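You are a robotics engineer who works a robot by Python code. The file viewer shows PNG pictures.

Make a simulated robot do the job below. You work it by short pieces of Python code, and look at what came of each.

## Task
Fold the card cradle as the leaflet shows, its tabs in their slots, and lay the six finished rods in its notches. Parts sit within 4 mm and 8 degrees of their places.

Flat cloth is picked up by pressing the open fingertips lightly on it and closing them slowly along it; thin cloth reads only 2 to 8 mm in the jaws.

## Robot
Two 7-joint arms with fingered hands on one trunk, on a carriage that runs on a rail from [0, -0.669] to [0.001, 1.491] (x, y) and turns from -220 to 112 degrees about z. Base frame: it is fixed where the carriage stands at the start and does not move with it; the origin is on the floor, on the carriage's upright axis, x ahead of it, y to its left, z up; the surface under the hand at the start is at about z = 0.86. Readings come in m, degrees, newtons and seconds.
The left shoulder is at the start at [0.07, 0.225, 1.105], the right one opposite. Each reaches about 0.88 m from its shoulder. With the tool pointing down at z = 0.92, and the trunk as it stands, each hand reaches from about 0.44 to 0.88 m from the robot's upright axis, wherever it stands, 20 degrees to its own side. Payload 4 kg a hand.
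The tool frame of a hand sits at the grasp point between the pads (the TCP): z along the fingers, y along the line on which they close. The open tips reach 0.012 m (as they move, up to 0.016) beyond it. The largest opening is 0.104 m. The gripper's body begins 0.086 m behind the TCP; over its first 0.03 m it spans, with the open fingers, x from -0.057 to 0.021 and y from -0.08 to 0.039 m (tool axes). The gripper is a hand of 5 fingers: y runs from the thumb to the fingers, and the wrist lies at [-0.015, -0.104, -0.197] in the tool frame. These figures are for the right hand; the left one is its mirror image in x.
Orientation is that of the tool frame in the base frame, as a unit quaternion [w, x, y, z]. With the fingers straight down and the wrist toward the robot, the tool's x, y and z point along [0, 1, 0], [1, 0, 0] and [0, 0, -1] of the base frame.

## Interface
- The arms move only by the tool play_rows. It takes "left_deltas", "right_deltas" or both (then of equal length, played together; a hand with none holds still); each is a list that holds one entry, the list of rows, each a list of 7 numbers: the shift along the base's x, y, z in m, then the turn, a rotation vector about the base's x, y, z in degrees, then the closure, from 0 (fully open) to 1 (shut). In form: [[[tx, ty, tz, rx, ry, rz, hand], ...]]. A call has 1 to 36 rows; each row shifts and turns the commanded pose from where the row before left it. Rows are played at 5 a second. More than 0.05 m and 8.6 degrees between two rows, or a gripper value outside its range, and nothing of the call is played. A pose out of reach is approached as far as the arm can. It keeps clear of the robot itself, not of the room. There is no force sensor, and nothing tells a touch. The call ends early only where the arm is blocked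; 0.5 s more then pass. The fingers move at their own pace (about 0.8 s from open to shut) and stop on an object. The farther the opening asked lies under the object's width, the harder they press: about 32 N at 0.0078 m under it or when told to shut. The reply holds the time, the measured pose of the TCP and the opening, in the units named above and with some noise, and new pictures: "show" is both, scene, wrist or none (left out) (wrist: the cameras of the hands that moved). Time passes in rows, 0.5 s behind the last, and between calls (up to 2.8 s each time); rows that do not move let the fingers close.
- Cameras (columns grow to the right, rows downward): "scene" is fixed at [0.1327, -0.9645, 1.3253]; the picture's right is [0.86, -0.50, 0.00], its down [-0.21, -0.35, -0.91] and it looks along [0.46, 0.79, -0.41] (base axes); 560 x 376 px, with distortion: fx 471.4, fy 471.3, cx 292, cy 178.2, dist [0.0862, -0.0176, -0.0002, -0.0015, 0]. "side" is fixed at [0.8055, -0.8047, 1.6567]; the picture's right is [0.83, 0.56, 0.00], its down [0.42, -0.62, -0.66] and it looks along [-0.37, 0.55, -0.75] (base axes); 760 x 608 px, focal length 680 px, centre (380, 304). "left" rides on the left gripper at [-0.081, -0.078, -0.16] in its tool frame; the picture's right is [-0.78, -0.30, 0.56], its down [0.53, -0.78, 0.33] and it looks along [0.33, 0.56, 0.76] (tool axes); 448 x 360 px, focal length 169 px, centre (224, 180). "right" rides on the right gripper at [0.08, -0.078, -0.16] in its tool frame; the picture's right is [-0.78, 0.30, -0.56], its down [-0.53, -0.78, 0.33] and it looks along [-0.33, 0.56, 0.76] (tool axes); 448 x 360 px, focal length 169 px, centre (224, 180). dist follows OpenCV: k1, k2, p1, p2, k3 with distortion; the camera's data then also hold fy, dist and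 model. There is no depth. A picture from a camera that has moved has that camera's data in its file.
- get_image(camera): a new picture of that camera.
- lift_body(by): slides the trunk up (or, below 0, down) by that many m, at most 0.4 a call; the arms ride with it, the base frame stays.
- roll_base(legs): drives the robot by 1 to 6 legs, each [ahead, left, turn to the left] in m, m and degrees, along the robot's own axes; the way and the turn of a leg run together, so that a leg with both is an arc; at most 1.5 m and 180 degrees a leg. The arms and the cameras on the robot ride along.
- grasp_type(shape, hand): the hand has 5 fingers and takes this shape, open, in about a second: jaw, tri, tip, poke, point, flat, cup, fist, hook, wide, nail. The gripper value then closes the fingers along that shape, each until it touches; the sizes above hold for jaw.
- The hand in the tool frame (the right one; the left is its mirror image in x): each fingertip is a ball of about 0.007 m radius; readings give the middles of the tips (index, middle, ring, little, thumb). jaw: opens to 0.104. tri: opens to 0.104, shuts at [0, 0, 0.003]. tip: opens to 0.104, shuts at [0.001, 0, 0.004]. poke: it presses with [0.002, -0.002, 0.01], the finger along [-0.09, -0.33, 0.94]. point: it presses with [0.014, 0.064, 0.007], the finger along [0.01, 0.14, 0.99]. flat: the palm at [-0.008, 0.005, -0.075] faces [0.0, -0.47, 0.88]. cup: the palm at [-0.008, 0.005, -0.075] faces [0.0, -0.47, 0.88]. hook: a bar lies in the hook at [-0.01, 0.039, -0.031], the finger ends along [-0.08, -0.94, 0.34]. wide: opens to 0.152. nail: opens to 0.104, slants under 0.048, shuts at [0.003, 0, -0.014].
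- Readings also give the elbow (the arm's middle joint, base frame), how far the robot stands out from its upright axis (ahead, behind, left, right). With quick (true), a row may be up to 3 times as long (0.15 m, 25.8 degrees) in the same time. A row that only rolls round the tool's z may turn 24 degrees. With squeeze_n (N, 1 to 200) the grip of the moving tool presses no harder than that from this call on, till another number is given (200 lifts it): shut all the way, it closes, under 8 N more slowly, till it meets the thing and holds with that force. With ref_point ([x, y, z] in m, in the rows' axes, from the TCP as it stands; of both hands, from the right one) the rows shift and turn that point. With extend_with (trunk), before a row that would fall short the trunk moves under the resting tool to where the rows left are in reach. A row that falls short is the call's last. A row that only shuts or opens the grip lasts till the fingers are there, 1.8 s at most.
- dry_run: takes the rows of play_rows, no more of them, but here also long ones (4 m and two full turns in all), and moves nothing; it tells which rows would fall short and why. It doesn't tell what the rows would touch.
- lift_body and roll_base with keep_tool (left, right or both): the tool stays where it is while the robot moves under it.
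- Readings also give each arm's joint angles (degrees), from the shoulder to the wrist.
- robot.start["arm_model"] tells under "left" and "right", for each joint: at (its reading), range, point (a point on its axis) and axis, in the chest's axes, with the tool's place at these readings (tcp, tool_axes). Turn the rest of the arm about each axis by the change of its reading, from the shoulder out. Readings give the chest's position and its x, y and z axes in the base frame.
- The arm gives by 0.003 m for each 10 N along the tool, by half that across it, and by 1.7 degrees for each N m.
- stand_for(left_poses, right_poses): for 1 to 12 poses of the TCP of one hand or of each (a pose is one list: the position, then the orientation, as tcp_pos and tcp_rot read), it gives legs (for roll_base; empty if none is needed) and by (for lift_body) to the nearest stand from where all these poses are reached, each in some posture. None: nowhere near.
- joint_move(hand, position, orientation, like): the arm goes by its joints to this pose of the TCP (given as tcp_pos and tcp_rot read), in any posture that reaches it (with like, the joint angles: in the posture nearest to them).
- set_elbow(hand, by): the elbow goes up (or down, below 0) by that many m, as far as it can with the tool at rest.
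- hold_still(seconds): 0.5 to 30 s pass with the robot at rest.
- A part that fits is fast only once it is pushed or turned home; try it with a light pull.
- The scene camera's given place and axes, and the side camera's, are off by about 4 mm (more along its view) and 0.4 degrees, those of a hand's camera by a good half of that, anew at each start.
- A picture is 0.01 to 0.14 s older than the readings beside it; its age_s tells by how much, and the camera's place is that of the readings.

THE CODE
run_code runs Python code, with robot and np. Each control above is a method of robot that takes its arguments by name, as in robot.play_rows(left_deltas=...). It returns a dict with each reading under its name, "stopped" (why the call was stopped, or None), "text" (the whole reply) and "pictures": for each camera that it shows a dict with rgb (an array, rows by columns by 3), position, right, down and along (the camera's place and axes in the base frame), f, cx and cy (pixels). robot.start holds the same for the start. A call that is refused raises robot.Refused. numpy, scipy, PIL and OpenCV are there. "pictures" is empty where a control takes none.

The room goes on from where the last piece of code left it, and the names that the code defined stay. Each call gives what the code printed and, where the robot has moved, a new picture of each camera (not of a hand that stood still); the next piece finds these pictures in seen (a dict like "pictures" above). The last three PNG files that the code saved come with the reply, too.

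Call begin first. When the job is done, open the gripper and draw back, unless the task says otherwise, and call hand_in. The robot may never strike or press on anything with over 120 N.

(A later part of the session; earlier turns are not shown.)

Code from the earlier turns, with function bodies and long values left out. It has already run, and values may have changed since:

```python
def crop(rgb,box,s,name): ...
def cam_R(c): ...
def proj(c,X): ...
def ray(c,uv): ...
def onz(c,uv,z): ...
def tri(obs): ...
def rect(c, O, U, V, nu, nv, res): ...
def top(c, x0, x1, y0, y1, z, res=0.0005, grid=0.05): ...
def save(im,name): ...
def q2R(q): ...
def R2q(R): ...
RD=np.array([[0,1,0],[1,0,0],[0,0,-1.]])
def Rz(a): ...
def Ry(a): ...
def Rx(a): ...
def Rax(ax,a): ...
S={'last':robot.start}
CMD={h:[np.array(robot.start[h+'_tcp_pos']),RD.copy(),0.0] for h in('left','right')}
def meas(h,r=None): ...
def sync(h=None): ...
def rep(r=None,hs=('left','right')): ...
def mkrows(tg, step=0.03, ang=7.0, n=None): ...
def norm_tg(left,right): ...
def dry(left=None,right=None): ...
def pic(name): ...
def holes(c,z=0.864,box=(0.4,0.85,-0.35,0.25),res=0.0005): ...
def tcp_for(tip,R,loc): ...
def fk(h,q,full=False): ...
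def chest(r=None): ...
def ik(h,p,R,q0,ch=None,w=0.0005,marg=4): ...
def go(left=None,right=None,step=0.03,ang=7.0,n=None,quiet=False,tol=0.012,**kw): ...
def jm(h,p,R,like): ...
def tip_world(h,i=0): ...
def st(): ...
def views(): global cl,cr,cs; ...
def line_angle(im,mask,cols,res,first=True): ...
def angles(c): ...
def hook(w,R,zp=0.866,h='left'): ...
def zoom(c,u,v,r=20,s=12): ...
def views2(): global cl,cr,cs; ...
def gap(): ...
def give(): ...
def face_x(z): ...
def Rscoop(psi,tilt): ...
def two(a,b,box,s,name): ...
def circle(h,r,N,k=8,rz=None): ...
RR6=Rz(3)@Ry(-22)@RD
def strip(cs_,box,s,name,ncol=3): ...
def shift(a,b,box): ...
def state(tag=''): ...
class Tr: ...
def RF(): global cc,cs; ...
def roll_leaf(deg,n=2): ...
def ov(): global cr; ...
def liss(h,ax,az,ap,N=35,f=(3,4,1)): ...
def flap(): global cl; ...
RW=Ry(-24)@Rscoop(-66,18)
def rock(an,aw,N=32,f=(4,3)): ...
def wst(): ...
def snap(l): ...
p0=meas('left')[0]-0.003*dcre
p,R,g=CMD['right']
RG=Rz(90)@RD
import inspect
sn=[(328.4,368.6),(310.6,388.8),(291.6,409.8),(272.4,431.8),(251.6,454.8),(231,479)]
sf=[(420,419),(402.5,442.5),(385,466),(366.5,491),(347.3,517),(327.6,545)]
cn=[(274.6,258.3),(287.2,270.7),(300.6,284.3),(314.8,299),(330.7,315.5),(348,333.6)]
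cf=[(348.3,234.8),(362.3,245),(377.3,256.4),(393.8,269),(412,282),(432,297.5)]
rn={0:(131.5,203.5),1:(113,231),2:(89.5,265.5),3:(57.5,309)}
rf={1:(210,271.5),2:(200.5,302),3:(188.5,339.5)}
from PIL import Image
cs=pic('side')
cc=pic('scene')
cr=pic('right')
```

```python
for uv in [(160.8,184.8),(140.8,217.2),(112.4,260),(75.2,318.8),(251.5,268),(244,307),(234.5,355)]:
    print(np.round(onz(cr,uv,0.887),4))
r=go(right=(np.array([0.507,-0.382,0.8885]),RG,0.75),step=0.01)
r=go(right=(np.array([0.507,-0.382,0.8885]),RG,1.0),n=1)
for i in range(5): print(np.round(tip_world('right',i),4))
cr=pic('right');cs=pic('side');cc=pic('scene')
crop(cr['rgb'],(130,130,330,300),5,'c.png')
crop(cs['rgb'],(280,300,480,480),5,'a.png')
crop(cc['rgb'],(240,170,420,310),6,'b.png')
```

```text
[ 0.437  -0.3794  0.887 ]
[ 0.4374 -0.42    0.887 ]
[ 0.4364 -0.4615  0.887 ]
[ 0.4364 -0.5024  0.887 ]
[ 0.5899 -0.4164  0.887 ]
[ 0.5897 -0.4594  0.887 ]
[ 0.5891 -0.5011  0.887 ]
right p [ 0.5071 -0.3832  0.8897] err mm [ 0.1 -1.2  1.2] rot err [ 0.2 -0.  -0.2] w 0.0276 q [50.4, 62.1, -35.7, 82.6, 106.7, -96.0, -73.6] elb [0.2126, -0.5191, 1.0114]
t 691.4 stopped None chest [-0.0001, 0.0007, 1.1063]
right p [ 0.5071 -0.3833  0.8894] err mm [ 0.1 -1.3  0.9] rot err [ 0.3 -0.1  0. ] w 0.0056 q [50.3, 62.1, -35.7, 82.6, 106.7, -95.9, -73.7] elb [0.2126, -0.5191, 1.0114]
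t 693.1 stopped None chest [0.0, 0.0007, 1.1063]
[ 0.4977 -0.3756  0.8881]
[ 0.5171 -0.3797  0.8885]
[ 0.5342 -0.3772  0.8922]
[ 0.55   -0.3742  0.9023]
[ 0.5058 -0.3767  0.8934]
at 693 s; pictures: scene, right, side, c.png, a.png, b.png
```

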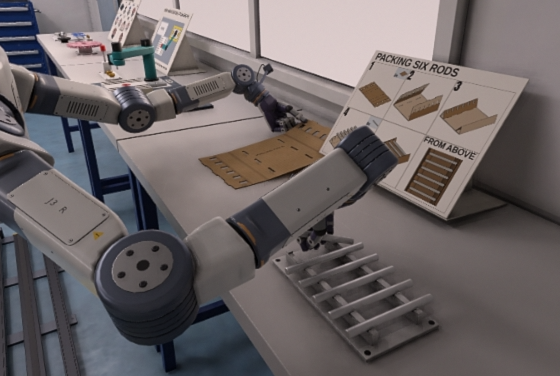

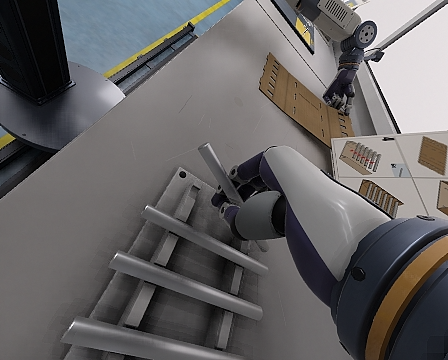

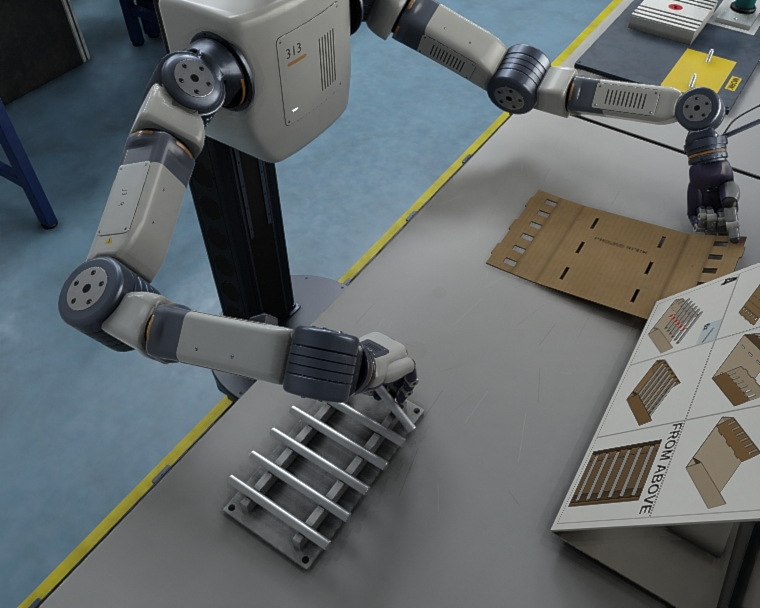

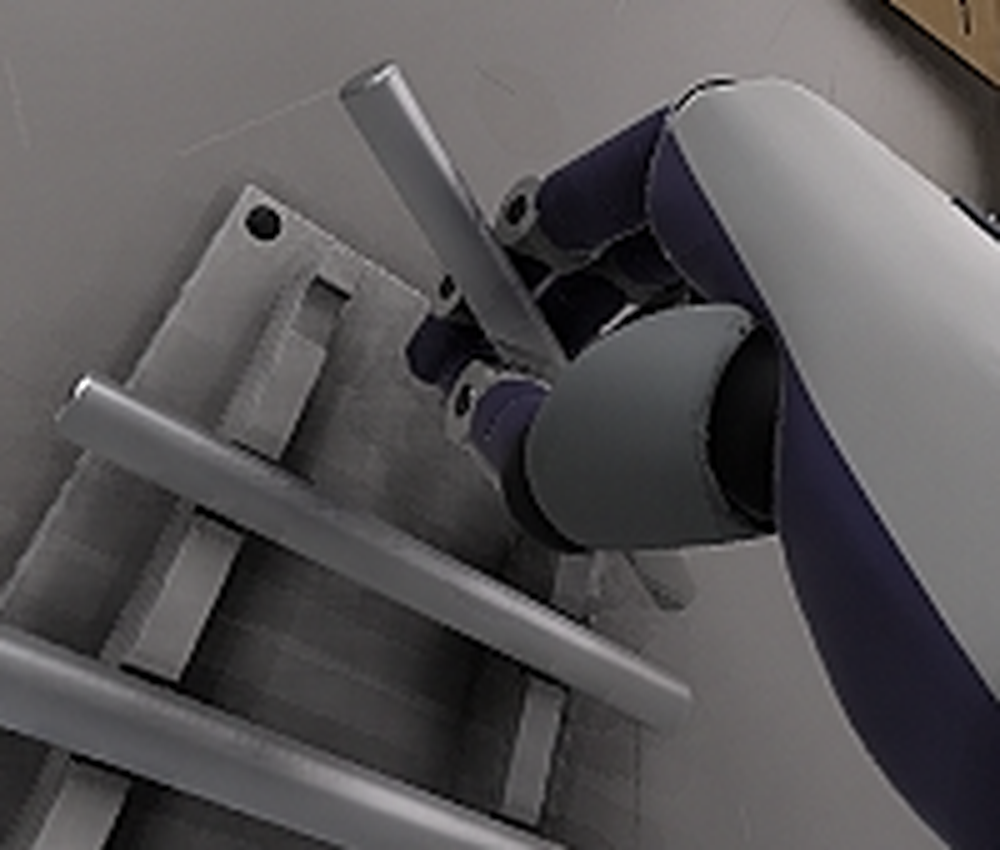

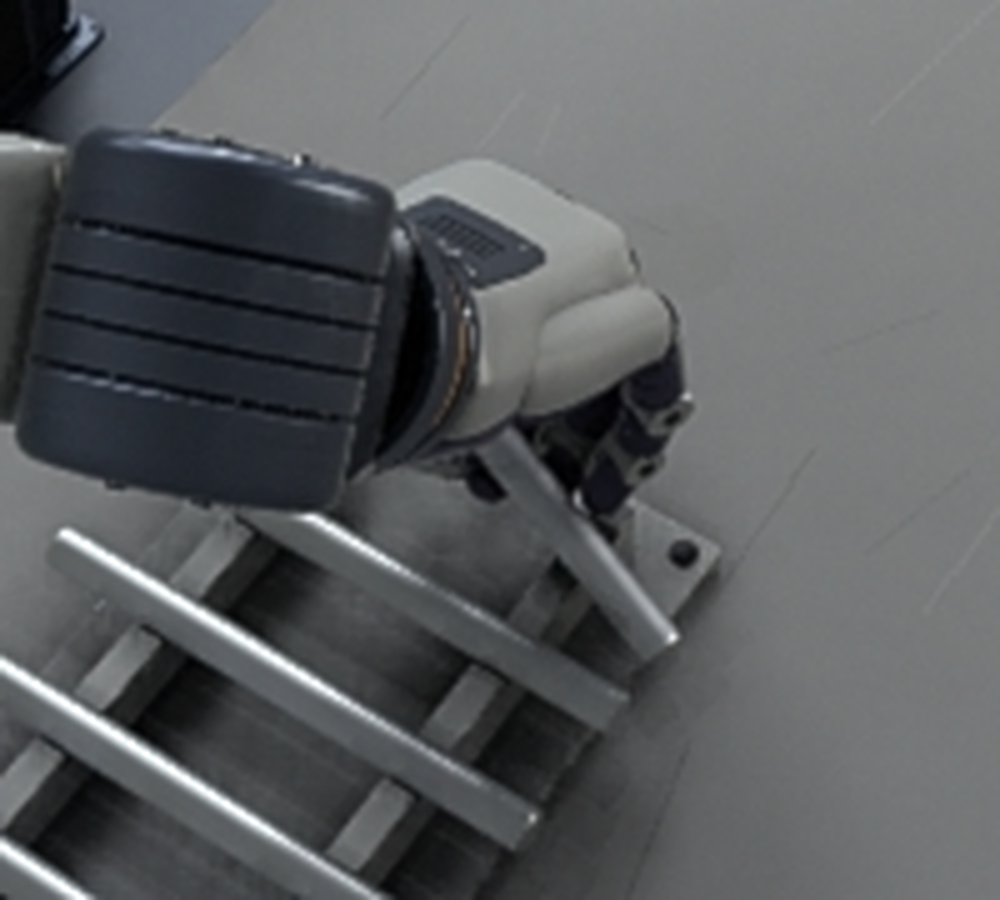

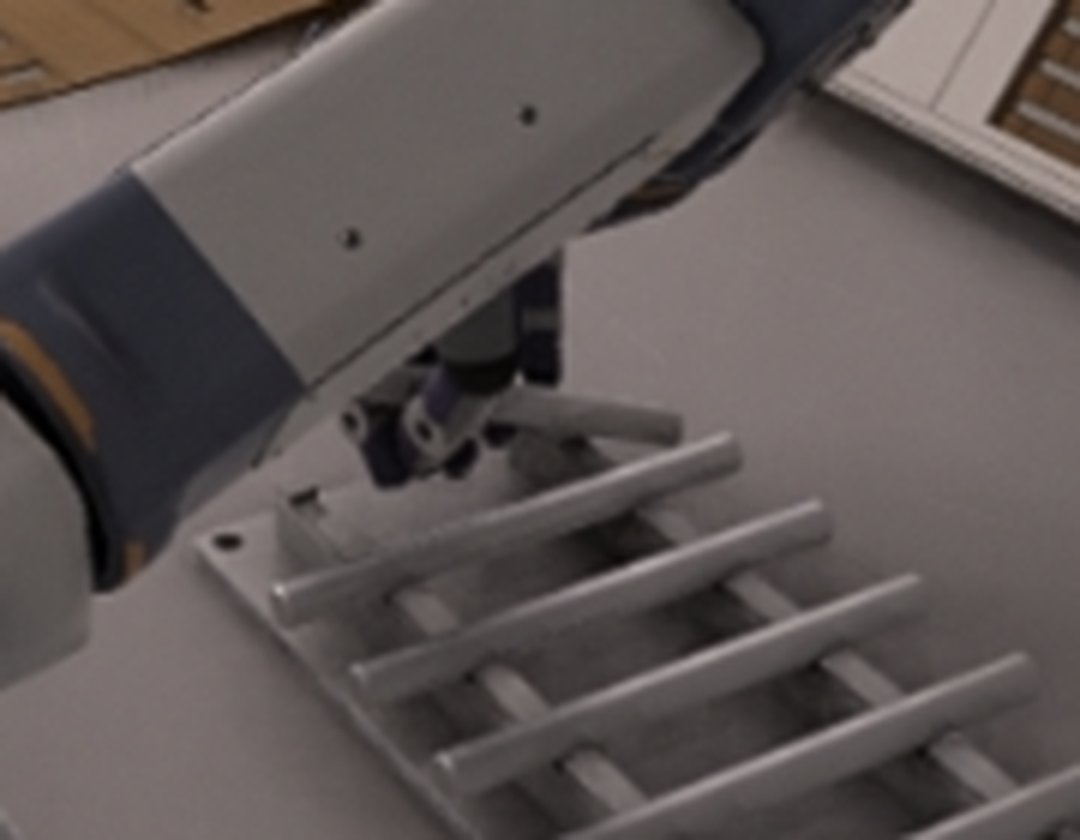

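```python
b,rb=tri([(cs,(411.4,429.6)),(cc,(353.3,241.3)),(cr,(265.6,250))]);print(np.round(b,4),np.round(rb,2))
o=np.array(cr['position']); d=ray(cr,(204,146))
print(type(d), d)
if isinstance(d,tuple): o,d=d
d=np.array(d)/np.linalg.norm(d)
# solve |o+t d-b|=0.15
bb=d@(o-b); c_=(o-b)@(o-b)-0.15**2
for t in (-bb-np.sqrt(bb*bb-c_),-bb+np.sqrt(bb*bb-c_)):
    a=o+t*d; print(np.round(a,4), 'side px',np.round(proj(cs,(a+b)/2+0.02*(b-a)/0.15),1))
print('obs side pt on rod', (280+500/5,300+437/5))
p,R=meas('right')[:2]
print(np.round(R.T@(b-p),4))
```

```text
[ 0.5835 -0.3977  0.8845] [[ 1.4  0.9]
 [-1.8 -1.7]
 [-1.7  2.5]]
<class 'numpy.ndarray'> [ 0.13461818  0.6629246  -0.73648416]
[ 0.4472 -0.3529  0.9282] side px [387.8 396.8]
[ 0.4528 -0.3253  0.8974] side px [393.2 397. ]
obs side pt on rod (380.0, 387.4)
[-0.0764 -0.0144  0.005 ]
at 693 s; pictures: none, as the robot has not moved
```

```python
r=go(right=(np.array([0.507,-0.382,0.905]),RG,1.0),step=0.006)
r=go(right=(np.array([0.52,-0.36,0.96]),RG,1.0),step=0.015)
cr=pic('right');cs=pic('side');cc=pic('scene')
crop(cr['rgb'],(130,130,330,300),5,'c.png')
crop(cs['rgb'],(300,280,500,460),5,'a.png')
crop(cc['rgb'],(240,140,420,280),6,'b.png')
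for i in range(5): print(np.round(tip_world('right',i),4))
```

```text
right p [ 0.5073 -0.3829  0.906 ] err mm [ 0.3 -0.9  1. ] rot err [ 0.2 -0.1 -0.2] w 0.0022 q [52.3, 62.0, -35.3, 82.6, 107.1, -97.8, -72.2] elb [0.2167, -0.5194, 1.0145]
t 694.2 stopped None chest [0.0001, 0.0007, 1.1063]
right p [ 0.5209 -0.3597  0.9597] err mm [ 0.9  0.3 -0.3] rot err [ 0.2 -0.1 -0.2] w 0.0026 q [60.4, 57.9, -35.2, 81.8, 106.4, -103.1, -65.4] elb [0.2419, -0.5075, 1.0279]
t 695.8 stopped None chest [0.0, 0.0007, 1.1063]
[ 0.5155 -0.3503  0.9569]
[ 0.5318 -0.3555  0.9575]
[ 0.5477 -0.3549  0.9608]
[ 0.5618 -0.3553  0.9735]
[ 0.5229 -0.3497  0.964 ]
at 696 s; pictures: scene, right, side, c.png, a.png, b.png
```

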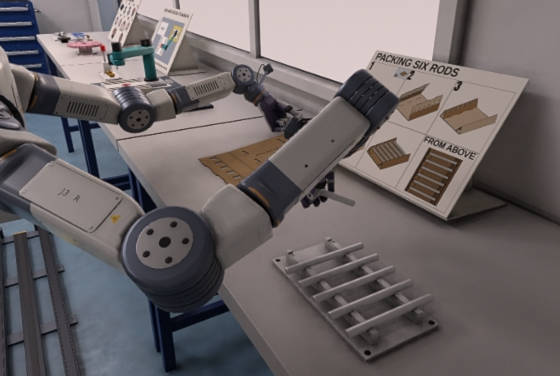

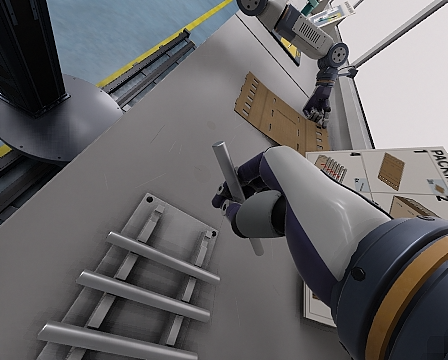

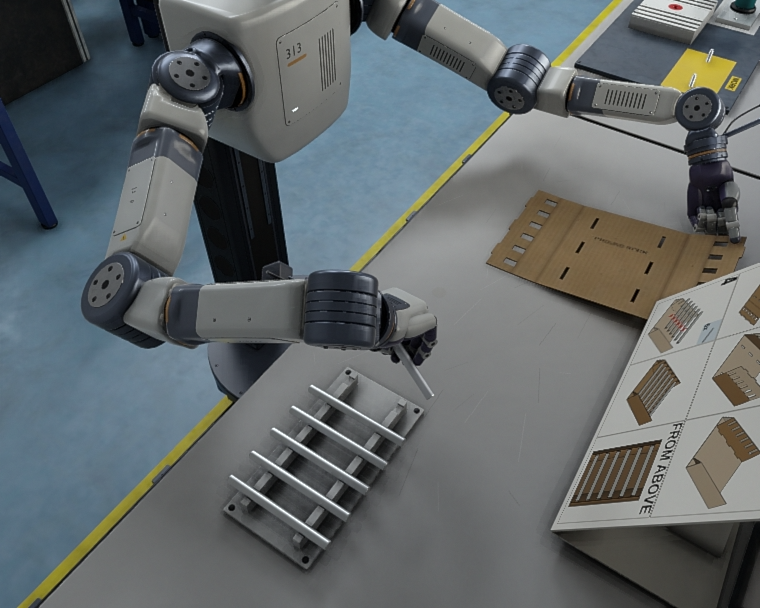

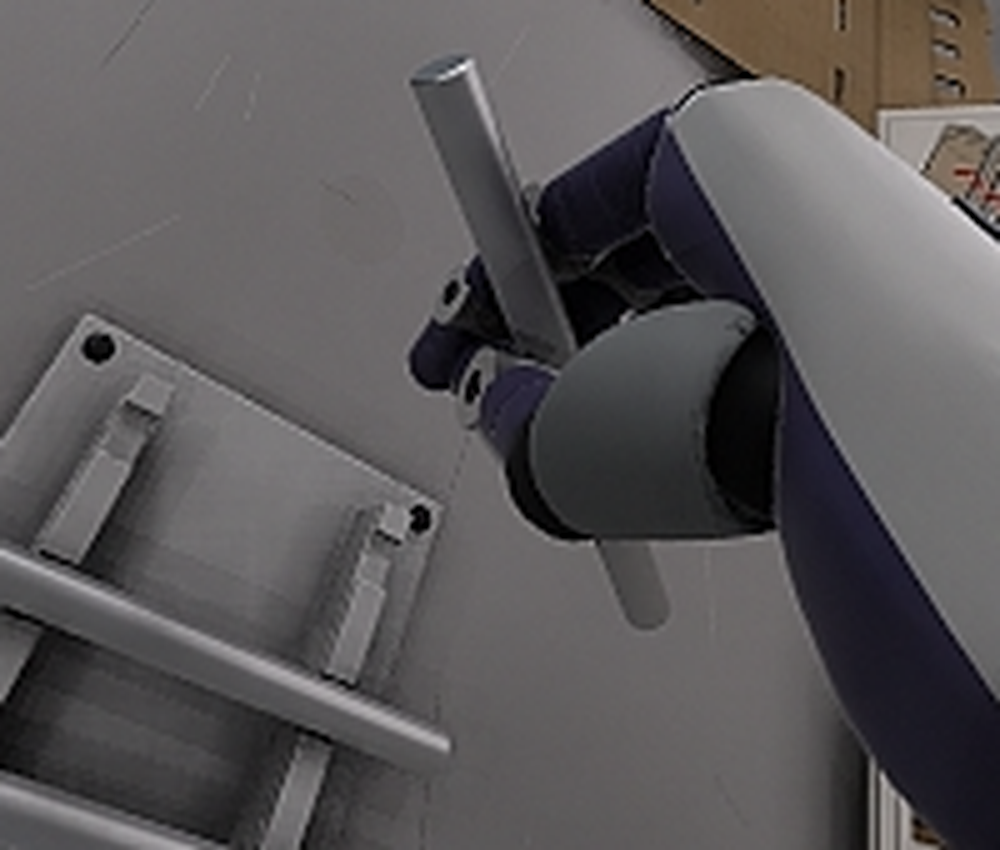

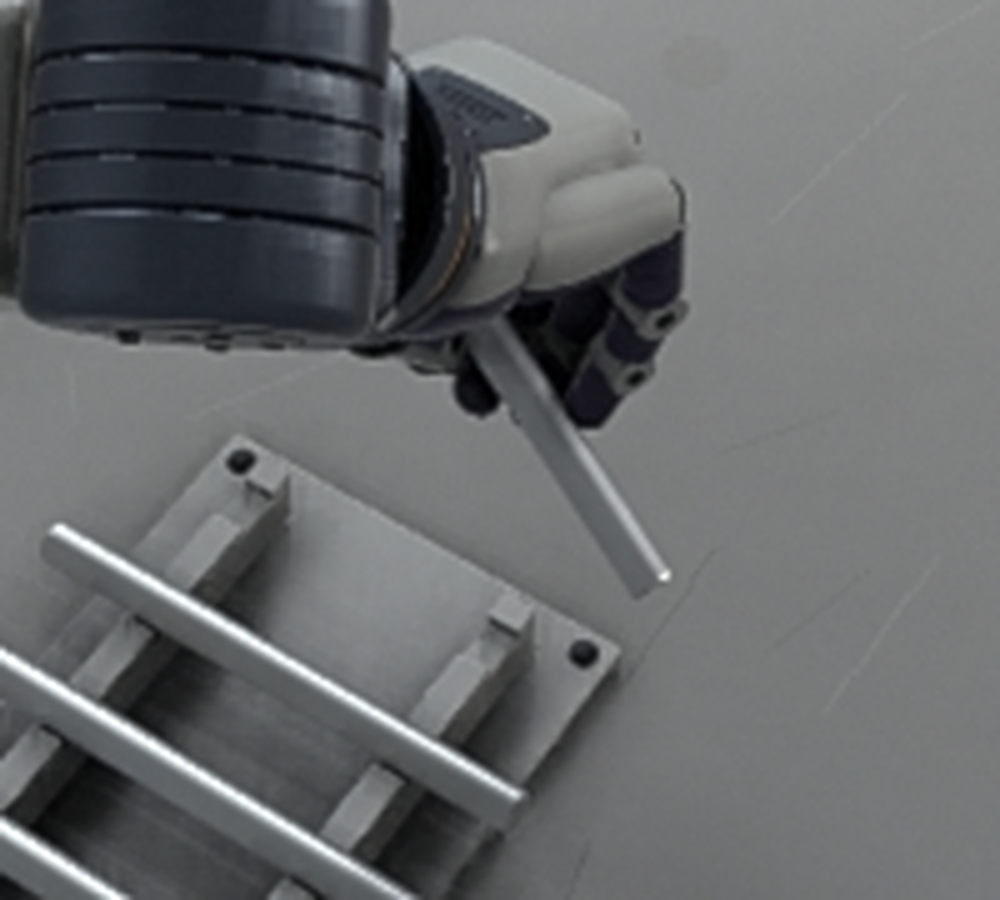

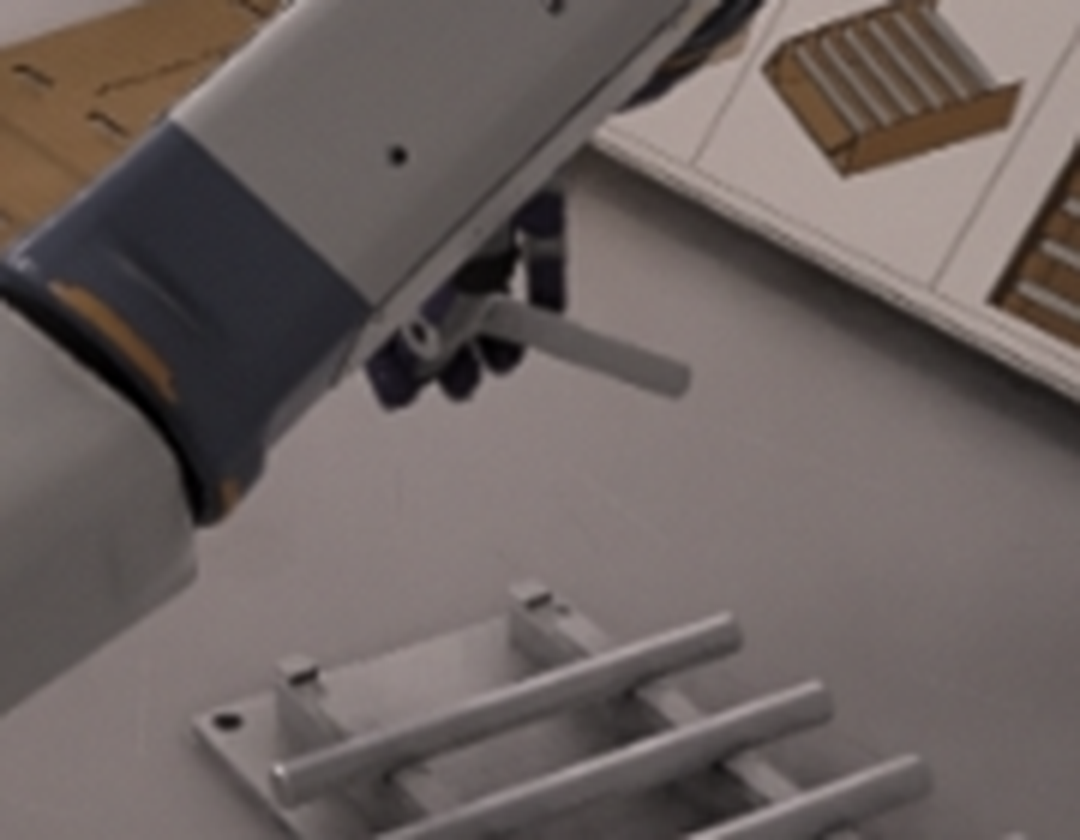

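```python
def rodfit(b,uvn,cr):
    o=np.array(cr['position']); d=np.array(ray(cr,uvn)); d/=np.linalg.norm(d)
    bb=d@(o-b); c_=(o-b)@(o-b)-0.15**2
    return [o+t*d for t in (-bb-np.sqrt(bb*bb-c_),-bb+np.sqrt(bb*bb-c_))]
b,rb=tri([(cs,(300+653/5,280+585/5)),(cc,(240+684/6,140+382/6)),(cr,(130+648/5,130+618/5))]);print(np.round(b,4),np.round(rb,2))
a=rodfit(b,(130+441/5,130+72/5),cr)[0];print(np.round(a,4))
p,R=meas('right')[:2]
aL=R.T@(a-p); bL=R.T@(b-p); dL=(bL-aL)/np.linalg.norm(bL-aL)
print(np.round(aL,4),np.round(bL,4),np.round(dL,3))
def align(R,dL,dw):
    v=R@dL; ax=np.cross(v,dw); s=np.linalg.norm(ax); an=np.degrees(np.arctan2(s,v@dw))
    return Rax(ax/s,an)@R
C=np.array([0.769,0,0.883]); uu=np.array([0.6,0,0.8])
tg=C+0.06*uu
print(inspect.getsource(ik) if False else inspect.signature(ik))
q0=S['last'].get('right',{}) if isinstance(S['last'],dict) else None
print([k for k in S['last'].keys()])
for tilt in (10,20,30,42,55):
    R0=align(Ry(-tilt)@RD,dL,np.array([0.03,-1,0])/np.hypot(.03,1))
    p0_=tg-R0@bL
    out=ik('right',p0_,R0,np.array([70,20,-60,80,40,-60,30.]))
    print(tilt,np.round(p0_,3),'z',np.round(R0[:,2],2),'y',np.round(R0[:,1],2),'wrist',np.round(p0_+R0@np.array([-0.015,-0.104,-0.197]),3),'cam',np.round(p0_+R0@np.array([0.08,-0.078,-0.16]),3), out)
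```

```text
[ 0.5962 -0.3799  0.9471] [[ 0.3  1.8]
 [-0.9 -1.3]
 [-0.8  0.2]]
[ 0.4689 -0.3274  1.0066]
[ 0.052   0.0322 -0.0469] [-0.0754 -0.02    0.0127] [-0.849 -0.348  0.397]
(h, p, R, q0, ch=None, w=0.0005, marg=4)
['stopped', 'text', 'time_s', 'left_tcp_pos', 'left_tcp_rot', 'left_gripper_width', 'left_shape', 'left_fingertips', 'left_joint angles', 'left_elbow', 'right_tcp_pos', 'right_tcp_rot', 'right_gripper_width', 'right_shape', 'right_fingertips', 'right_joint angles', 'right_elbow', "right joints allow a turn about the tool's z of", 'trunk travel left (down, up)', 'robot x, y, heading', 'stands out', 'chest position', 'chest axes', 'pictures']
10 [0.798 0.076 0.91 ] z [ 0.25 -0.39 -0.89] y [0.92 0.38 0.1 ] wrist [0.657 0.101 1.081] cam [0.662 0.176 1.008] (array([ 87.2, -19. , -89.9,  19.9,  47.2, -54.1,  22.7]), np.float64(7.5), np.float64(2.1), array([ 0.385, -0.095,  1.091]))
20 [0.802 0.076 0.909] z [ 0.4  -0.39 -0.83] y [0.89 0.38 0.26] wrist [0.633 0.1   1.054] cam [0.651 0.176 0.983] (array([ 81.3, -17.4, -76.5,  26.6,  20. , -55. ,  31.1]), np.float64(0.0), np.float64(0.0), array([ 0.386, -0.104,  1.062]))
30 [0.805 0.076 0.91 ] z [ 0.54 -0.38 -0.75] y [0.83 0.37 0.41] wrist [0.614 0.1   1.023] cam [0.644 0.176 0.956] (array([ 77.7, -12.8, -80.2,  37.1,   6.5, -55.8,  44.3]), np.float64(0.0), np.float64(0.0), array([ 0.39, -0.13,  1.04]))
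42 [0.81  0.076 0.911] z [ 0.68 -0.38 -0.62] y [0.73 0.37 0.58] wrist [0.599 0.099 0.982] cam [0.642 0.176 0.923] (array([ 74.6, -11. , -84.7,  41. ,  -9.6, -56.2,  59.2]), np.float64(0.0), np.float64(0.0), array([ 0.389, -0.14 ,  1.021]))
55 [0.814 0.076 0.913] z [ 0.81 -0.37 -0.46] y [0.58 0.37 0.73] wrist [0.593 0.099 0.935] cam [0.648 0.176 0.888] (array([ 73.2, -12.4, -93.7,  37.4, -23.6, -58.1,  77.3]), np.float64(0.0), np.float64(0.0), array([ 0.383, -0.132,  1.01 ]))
at 696 s; pictures: none, as the robot has not moved
```

```python
dw=np.array([0.03,-1,0])/np.hypot(.03,1)
RK=align(Ry(-28)@RD,dL,dw)
pA=np.array([0.62,-0.15,1.02]); pB=np.array([0.72,0.05,0.99])
from scipy.spatial.transform import Rotation as Rot, Slerp
Rm=Slerp([0,1],Rot.from_matrix([RG,RK]))(0.6).as_matrix()
print('mid rod dir',np.round(Rm@dL,2))
print(dry(right=[(pA,Rm,1.0),(pB,RK,1.0)]))
p,R=meas('left')[:2]; print('left wrist',np.round(p+R@np.array([0.015,-0.104,-0.197]),3),'left cam',np.round(p+R@np.array([-0.081,-0.078,-0.16]),3), S['last']['left_elbow'])
for i in range(5): print(np.round(tip_world('left',i),4))
```

```text
mid rod dir [ 0.49 -0.87 -0.08]
every row is in reach
right fingertips at the last pose, as now bent (base frame): [[0.728, 0.056, 0.989], [0.726, 0.041, 0.996], [0.727, 0.029, 1.007], [0.723, 0.021, 1.024], [0.725, 0.054, 0.998]]
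{'stopped': None, 'text': 'every row is in reach\nright fingertips at the last pose, as now bent (base frame): [[0.728, 0.056, 0.989], [0.726, 0.041, 0.996], [0.727, 0.029, 1.007], [0.723, 0.021, 1.024], [0.725, 0.054, 0.998]]', 'every row is in reach': '', 'right fingertips at the last pose, as now bent (base frame)': [[0.728, 0.056, 0.989], [0.726, 0.041, 0.996], [0.727, 0.029, 1.007], [0.723, 0.021, 1.024], [0.725, 0.054, 0.998]], 'pictures': {}}
left wrist [0.698 0.306 1.023] left cam [0.802 0.321 1.03 ] [0.3768, 0.2917, 0.9832]
[0.8373 0.1704 0.9043]
[0.7971 0.2169 0.9159]
[0.7788 0.2158 0.9108]
[0.7676 0.214  0.9092]
[0.8326 0.1681 0.9148]
at 696 s; pictures: scene, side
```

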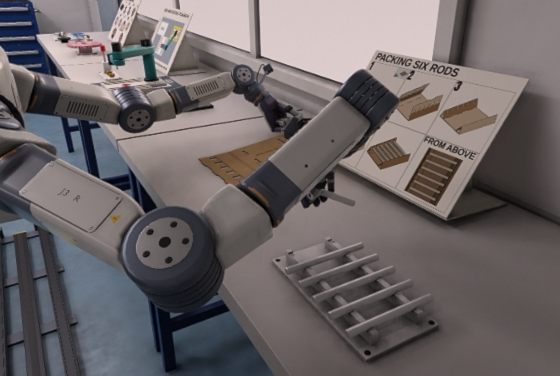

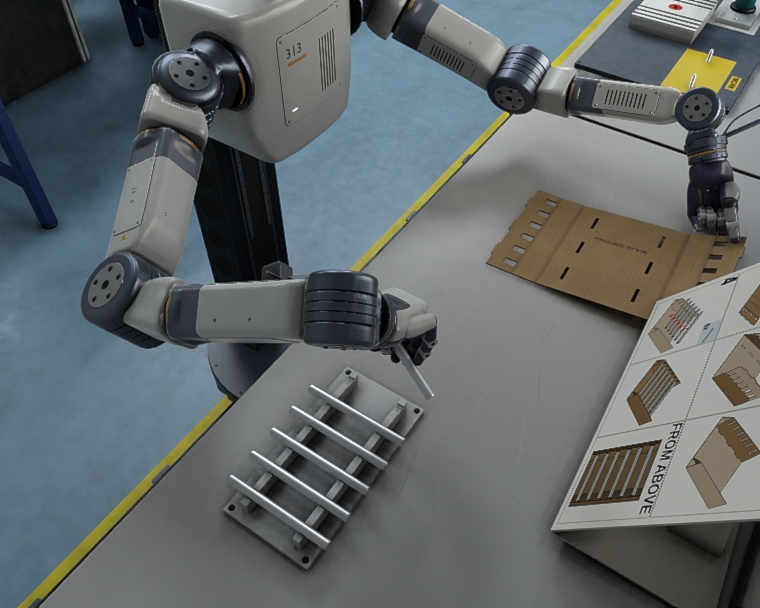

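```python
r=go(right=[(pA,Rm,1.0),(pB,RK,1.0)],step=0.02,ang=5)
cr=pic('right');cs=pic('side');cc=pic('scene')
crop(cr['rgb'],(130,100,380,320),4,'c.png')
crop(cs['rgb'],(560,150,760,350),5,'a.png')
crop(cc['rgb'],(220,70,400,210),6,'b.png')
print(give())
```

```text
right p [0.7189 0.0498 0.9909] err mm [-1.1 -0.2  0.9] rot err [-0.1 -0.2  0. ] w 0.002 q [73.9, -0.5, -65.6, 74.7, 3.7, -81.9, 32.6] elb [0.3994, -0.2051, 1.0171]
t 701.3 stopped None chest [0.0008, 0.0, 1.1032]
(np.float64(-0.5), array([ 0.9, -0.7, -0.3]), array([-1.1, -0.2,  0.9]))
at 701 s; pictures: scene, right, side, c.png, a.png, b.png
```

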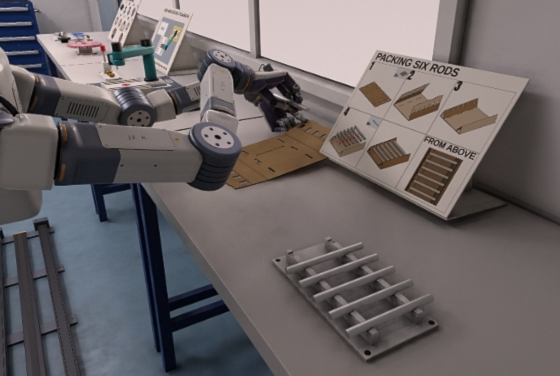

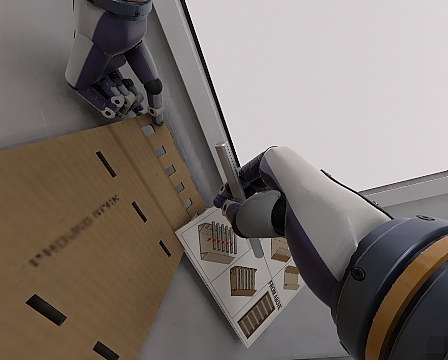

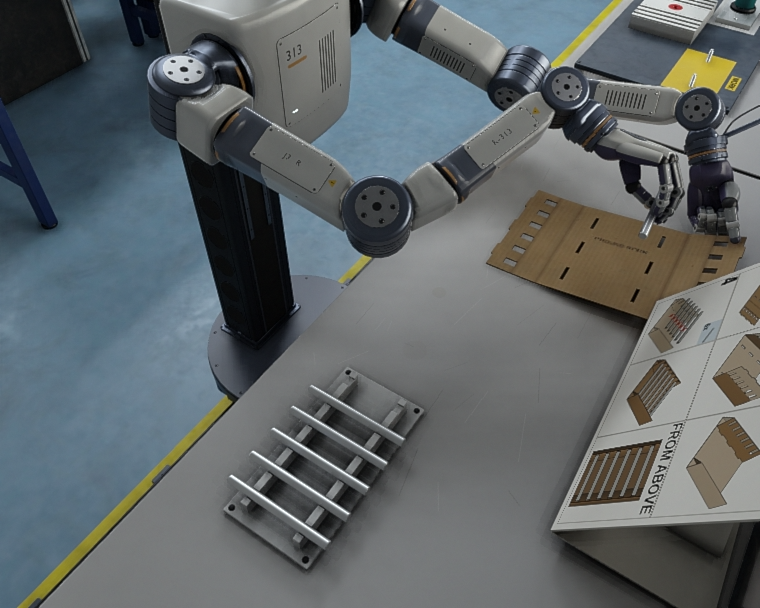

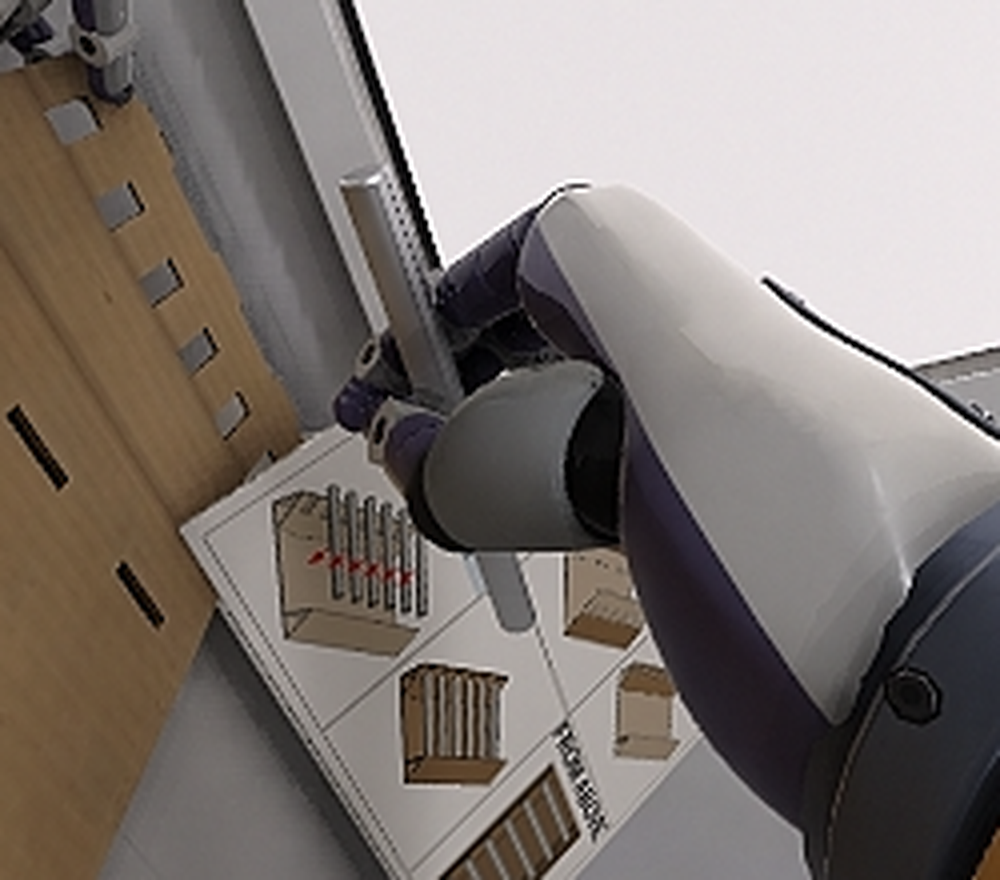

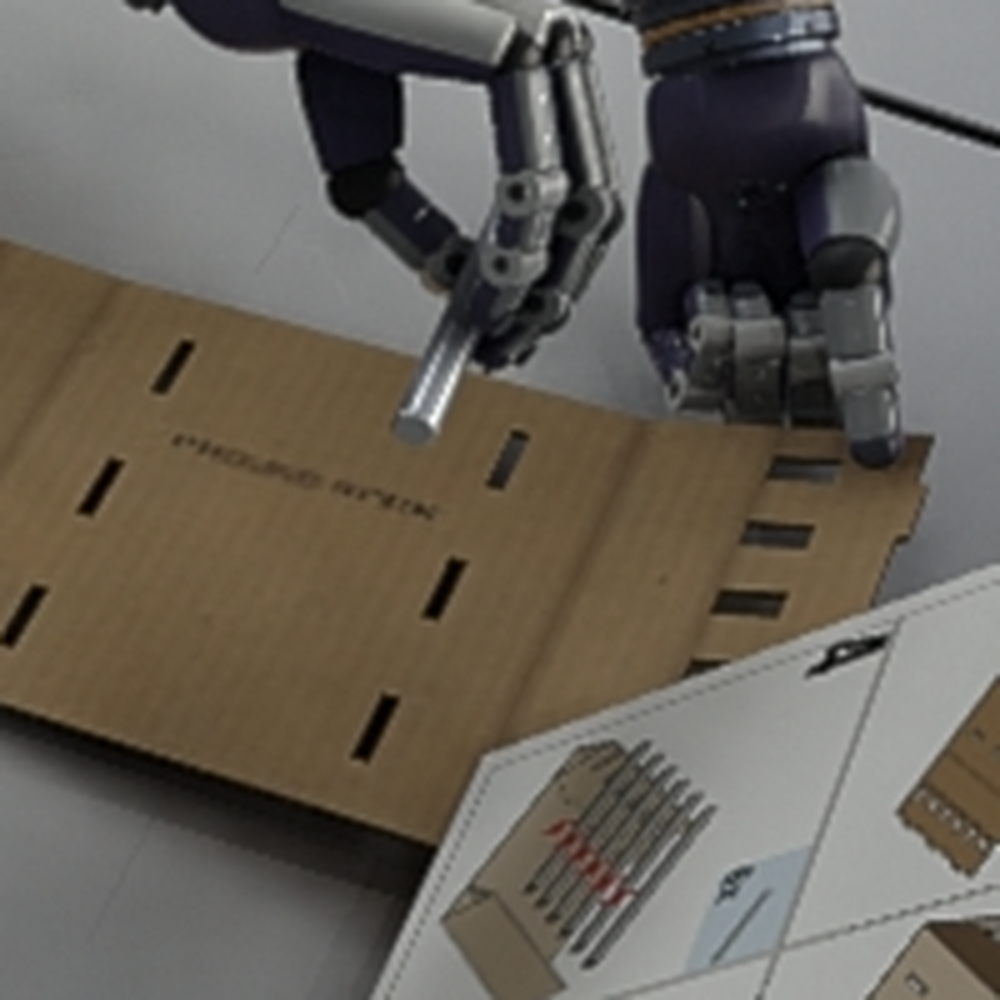

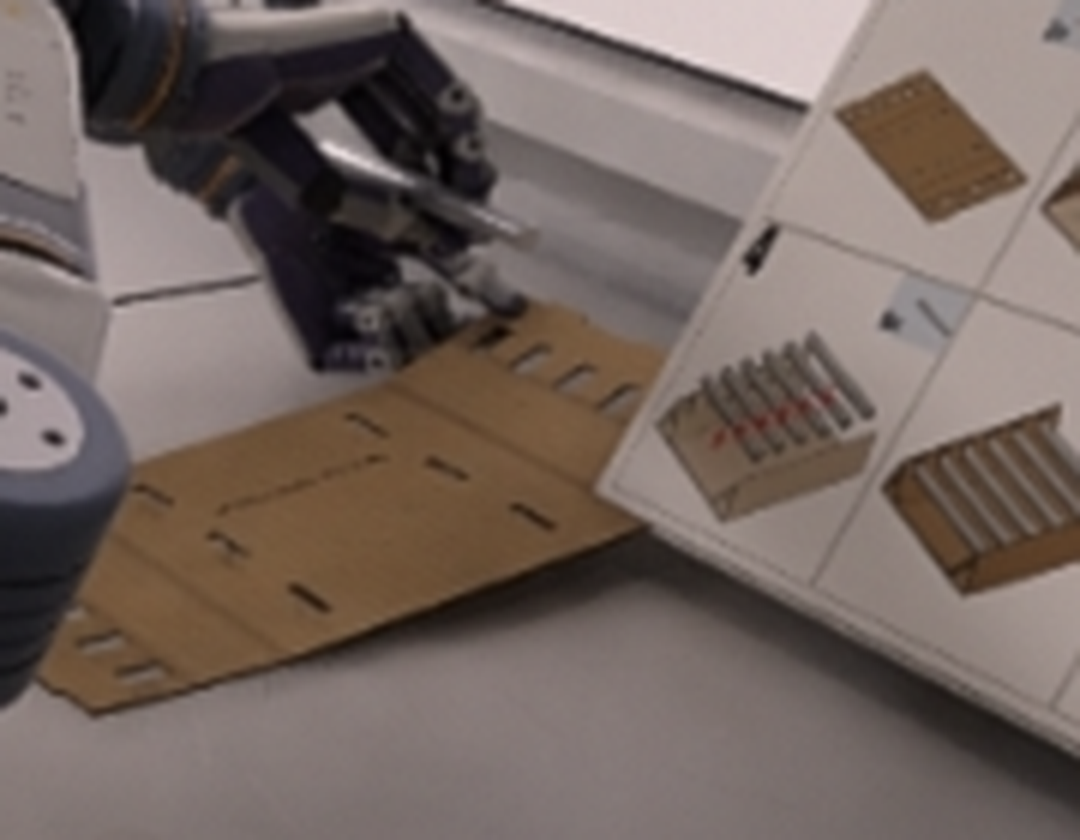

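```python
b,rb=tri([(cs,(643,235)),(cc,(308.3,109.7)),(cr,(258.8,255.5))]);print(np.round(b,4),np.round(rb,2))
p,R=meas('right')[:2]; print(np.round(R.T@(b-p),4),np.round(bL,4))
Cc,rc=tri([(cs,(560+482/5,150+755/5)),(cc,(220+597/6,70+492/6)),(cr,(130+180/4,100+528/4))]);print('C',np.round(Cc,4),np.round(rc,2))
K4,rk=tri([(cs,(560+897/5,150+603/5)),(cc,(220+752/6,70+220/6))]);print('K',np.round(K4,4),np.round(rk,2))
bL=(bL+R.T@(b-p))/2
tg=Cc+0.08*uu+0.002*np.array([0.8,0,-0.6])
pT=tg+np.array([0,0.015,0])-RK@bL
print(pT)
r=go(right=[(np.array([0.74,0.095,0.98]),RK,1.0),(pT+np.array([0,0,0.012]),RK,1.0),(pT,RK,1.0)],step=0.015,ang=5)
for i in range(5): print(np.round(tip_world('right',i),4))
cr=pic('right');cs=pic('side');cc=pic('scene')
crop(cr['rgb'],(160,120,380,320),5,'c.png')
crop(cs['rgb'],(620,170,760,330),6,'a.png')
crop(cc['rgb'],(260,80,380,180),9,'b.png')
print(give())
```

```text
[ 0.7213 -0.0268  1.0122] [[-0.3  1.8]
 [-0.5 -1.2]
 [-0.6 -0. ]]
[-0.076  -0.0185  0.0142] [-0.0754 -0.02    0.0127]
C [ 7.739e-01 -3.000e-04  8.835e-01] [[ 1.4  1.3]
 [-0.7 -0.8]
 [-0.6  1.2]]
K [0.8522 0.0014 0.9931] [[ 0.1  1.5]
 [-0.6 -0.6]]
[0.82207423 0.09102639 0.9249831 ]
STOPPED time_s: 704.3
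left_tcp_pos: [0.832, 0.1707, 0.9088]
left_tcp_rot: [0.283, -0.048, 0.748, -0.599]
left_gripper_width: 0.008
left_shape: tip
left_fingertips: [[-0.0021, 0.0053, 0.0026], [0.0081, -0.0032, -0.0586], [0.0257, -0.0038, -0.0658], [0.0364, -0.0058, -0.0694], [-0.0011, -0.0063, 0.001]]
left_joint angles: [64.6, 13.1, -16.4, 38.3, 56.2, -66.1, 102.2]
left_elbow: [0.3812, 0.2982, 0.9818]
right_tcp_pos: [0.8189, 0.0907, 0.937]
right_tcp_rot: [0.343, 0.558, 0.755, 0.001]
right_gripper_width: 0.0007
right_shape: jaw
right_fingertips: [[0.0057, 0.0048, 0.0014], [-0.01, -0.0043, -0.0034], [-0.0268, 0.0031, -0.0004], [-0.0443, 0.0036, -0.0131], [-0.0012, 0.0121, -0.0045]]
right_joint angles: [83.5, -21.7, -83.0, 19.6, 16.8, -48.8, 38.9]
right_elbow: [0.377, -0.0817, 1.0749]
right hand out of reach, approached as far as the arm can: row 12 (row 12: the arm would meet the robot's body; short by 0.01 m and 0.0 degrees)
right joints allow a turn about the tool's z of: [0.0, -30.0]
trunk travel left (down, up): [-0.6, 0.34]
robot x, y, heading: [-0.0007, 0.0028, 0.3]
stands out: [0.846, 0.228, 1.711, 0.889]
chest position: [0.001, 0.0015, 1.1064]
chest axes: [[1.0, 0.0, -0.0003], [0.0, 1.0, 0.0], [0.0003, 0.0, 1.0]]
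Traceback (most recent call last):
  File "code112", line 10, in <module>
    r=go(right=[(np.array([0.74,0.095,0.98]),RK,1.0),(pT+np.array([0,0,0.012]),RK,1.0),(pT,RK,1.0)],step=0.015,ang=5)
  File "code11", line 13, in go
    raise RuntimeError('stopped')
RuntimeError: stopped
at 704 s; pictures: scene, right, side
```

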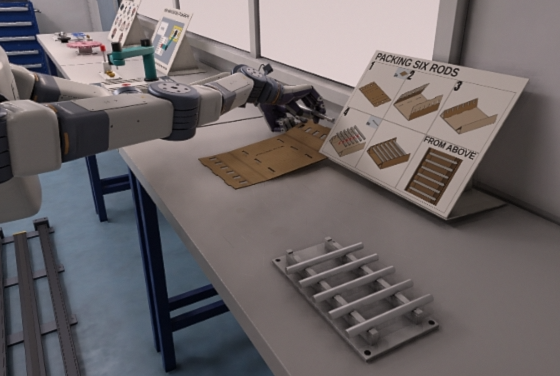

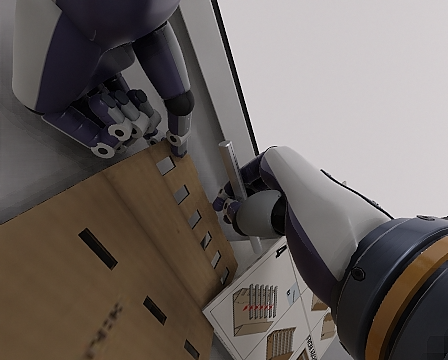

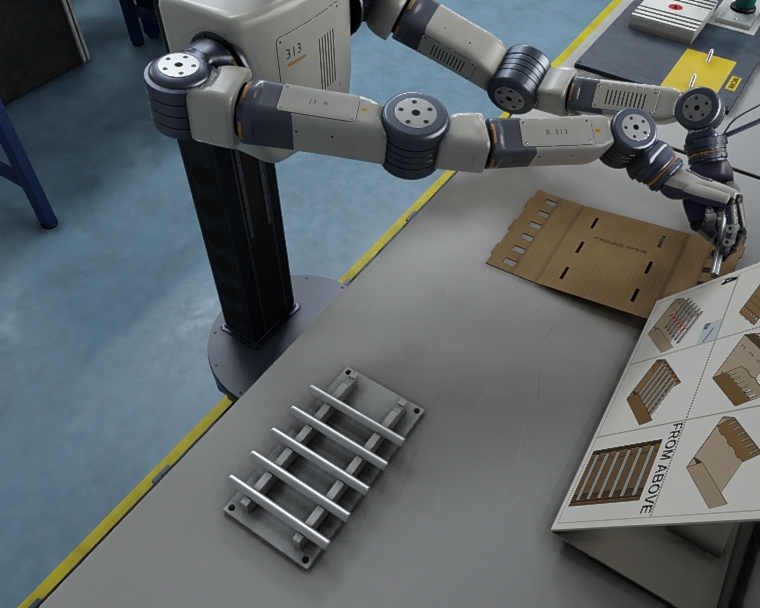

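```python
r=robot.roll_base(legs=[[0,0.09,0]],keep_tool='both')
S['last']=r
print(r['text'])
print(CMD)
```

```text
time_s: 706.6
left_tcp_pos: [0.8323, 0.1705, 0.9084]
left_tcp_rot: [0.283, -0.047, 0.748, -0.599]
left_gripper_width: 0.0081
left_shape: tip
left_fingertips: [[-0.0021, 0.0053, 0.0026], [0.0081, -0.0032, -0.0586], [0.0257, -0.0038, -0.0658], [0.0364, -0.0058, -0.0694], [-0.0011, -0.0063, 0.001]]
left_joint angles: [63.6, 6.0, -19.3, 41.1, 50.4, -62.5, 110.7]
left_elbow: [0.3794, 0.3424, 0.9765]
right_tcp_pos: [0.8187, 0.0908, 0.9369]
right_tcp_rot: [0.34, 0.559, 0.756, 0.001]
right_gripper_width: 0.0
right_shape: jaw
right_fingertips: [[0.006, 0.0033, 0.0015], [-0.0104, -0.005, -0.0026], [-0.0263, 0.0015, -0.0014], [-0.0446, 0.0028, -0.0134], [-0.0012, 0.0121, -0.0045]]
right_joint angles: [81.8, 0.1, -83.6, 49.7, 16.6, -56.9, 41.2]
right_elbow: [0.4069, -0.1135, 1.0594]
trunk travel left (down, up): [-0.603, 0.337]
robot x, y, heading: [0.0009, 0.0914, -0.0]
stands out: [0.846, 0.228, 1.621, 0.979]
chest position: [0.0002, 0.0899, 1.1094]
chest axes: [[1.0, 0.0, -0.0002], [0.0, 1.0, -0.0001], [0.0002, 0.0001, 1.0]]
{'left': [array([0.83204747, 0.17090038, 0.9091    ]), array([[-0.8345653 ,  0.27200734,  0.4790749 ],
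       [-0.40673664,  0.28230107, -0.86883336],
       [-0.37157241, -0.91995549, -0.12496333]]), 1], 'right': [array([0.8189, 0.0907, 0.937 ]), array([[-0.14114864,  0.84270384,  0.51954528],
       [ 0.84407716,  0.37667098, -0.38164476],
       [-0.51731114,  0.38466767, -0.76447366]]), 1.0]}
at 707 s; pictures: scene, side
```

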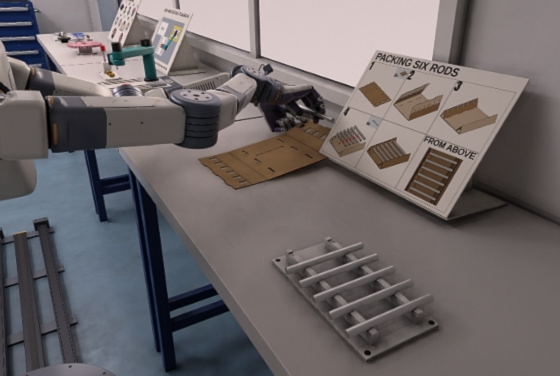

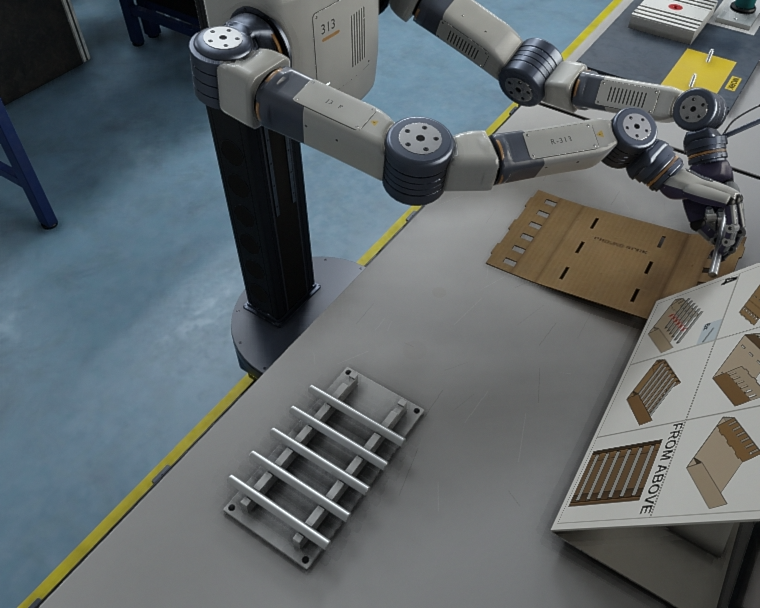

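```python
r=go(right=[(pT,RK,1.0)],step=0.006,ang=5)
for i in range(5): print(np.round(tip_world('right',i),4))
def look3():
    global cr,cs,cc
    cr=pic('right');cs=pic('side');cc=pic('scene')
    crop(cr['rgb'],(160,120,380,320),5,'c.png')
    crop(cs['rgb'],(620,170,760,330),6,'a.png')
    crop(cc['rgb'],(260,80,380,180),9,'b.png')
look3()
print(give())
```

```text
right p [0.8218 0.0908 0.9252] err mm [-0.3 -0.2  0.2] rot err [0.4 0.5 0.1] w 0.0 q [80.9, -0.7, -83.6, 47.7, 16.3, -55.5, 41.3] elb [0.4052, -0.113, 1.0561]
t 707.6 stopped None chest [0.0002, 0.0895, 1.1094]
[0.8245 0.0966 0.9222]
[0.8178 0.0811 0.9306]
[0.8262 0.0696 0.9402]
[0.8244 0.059  0.9595]
[0.83   0.096  0.9338]
(np.float64(-0.3), array([ 0.3, -0.5, -0.6]), array([-0.3, -0.2,  0.2]))
at 708 s; pictures: scene, right, side, c.png, a.png, b.png
```

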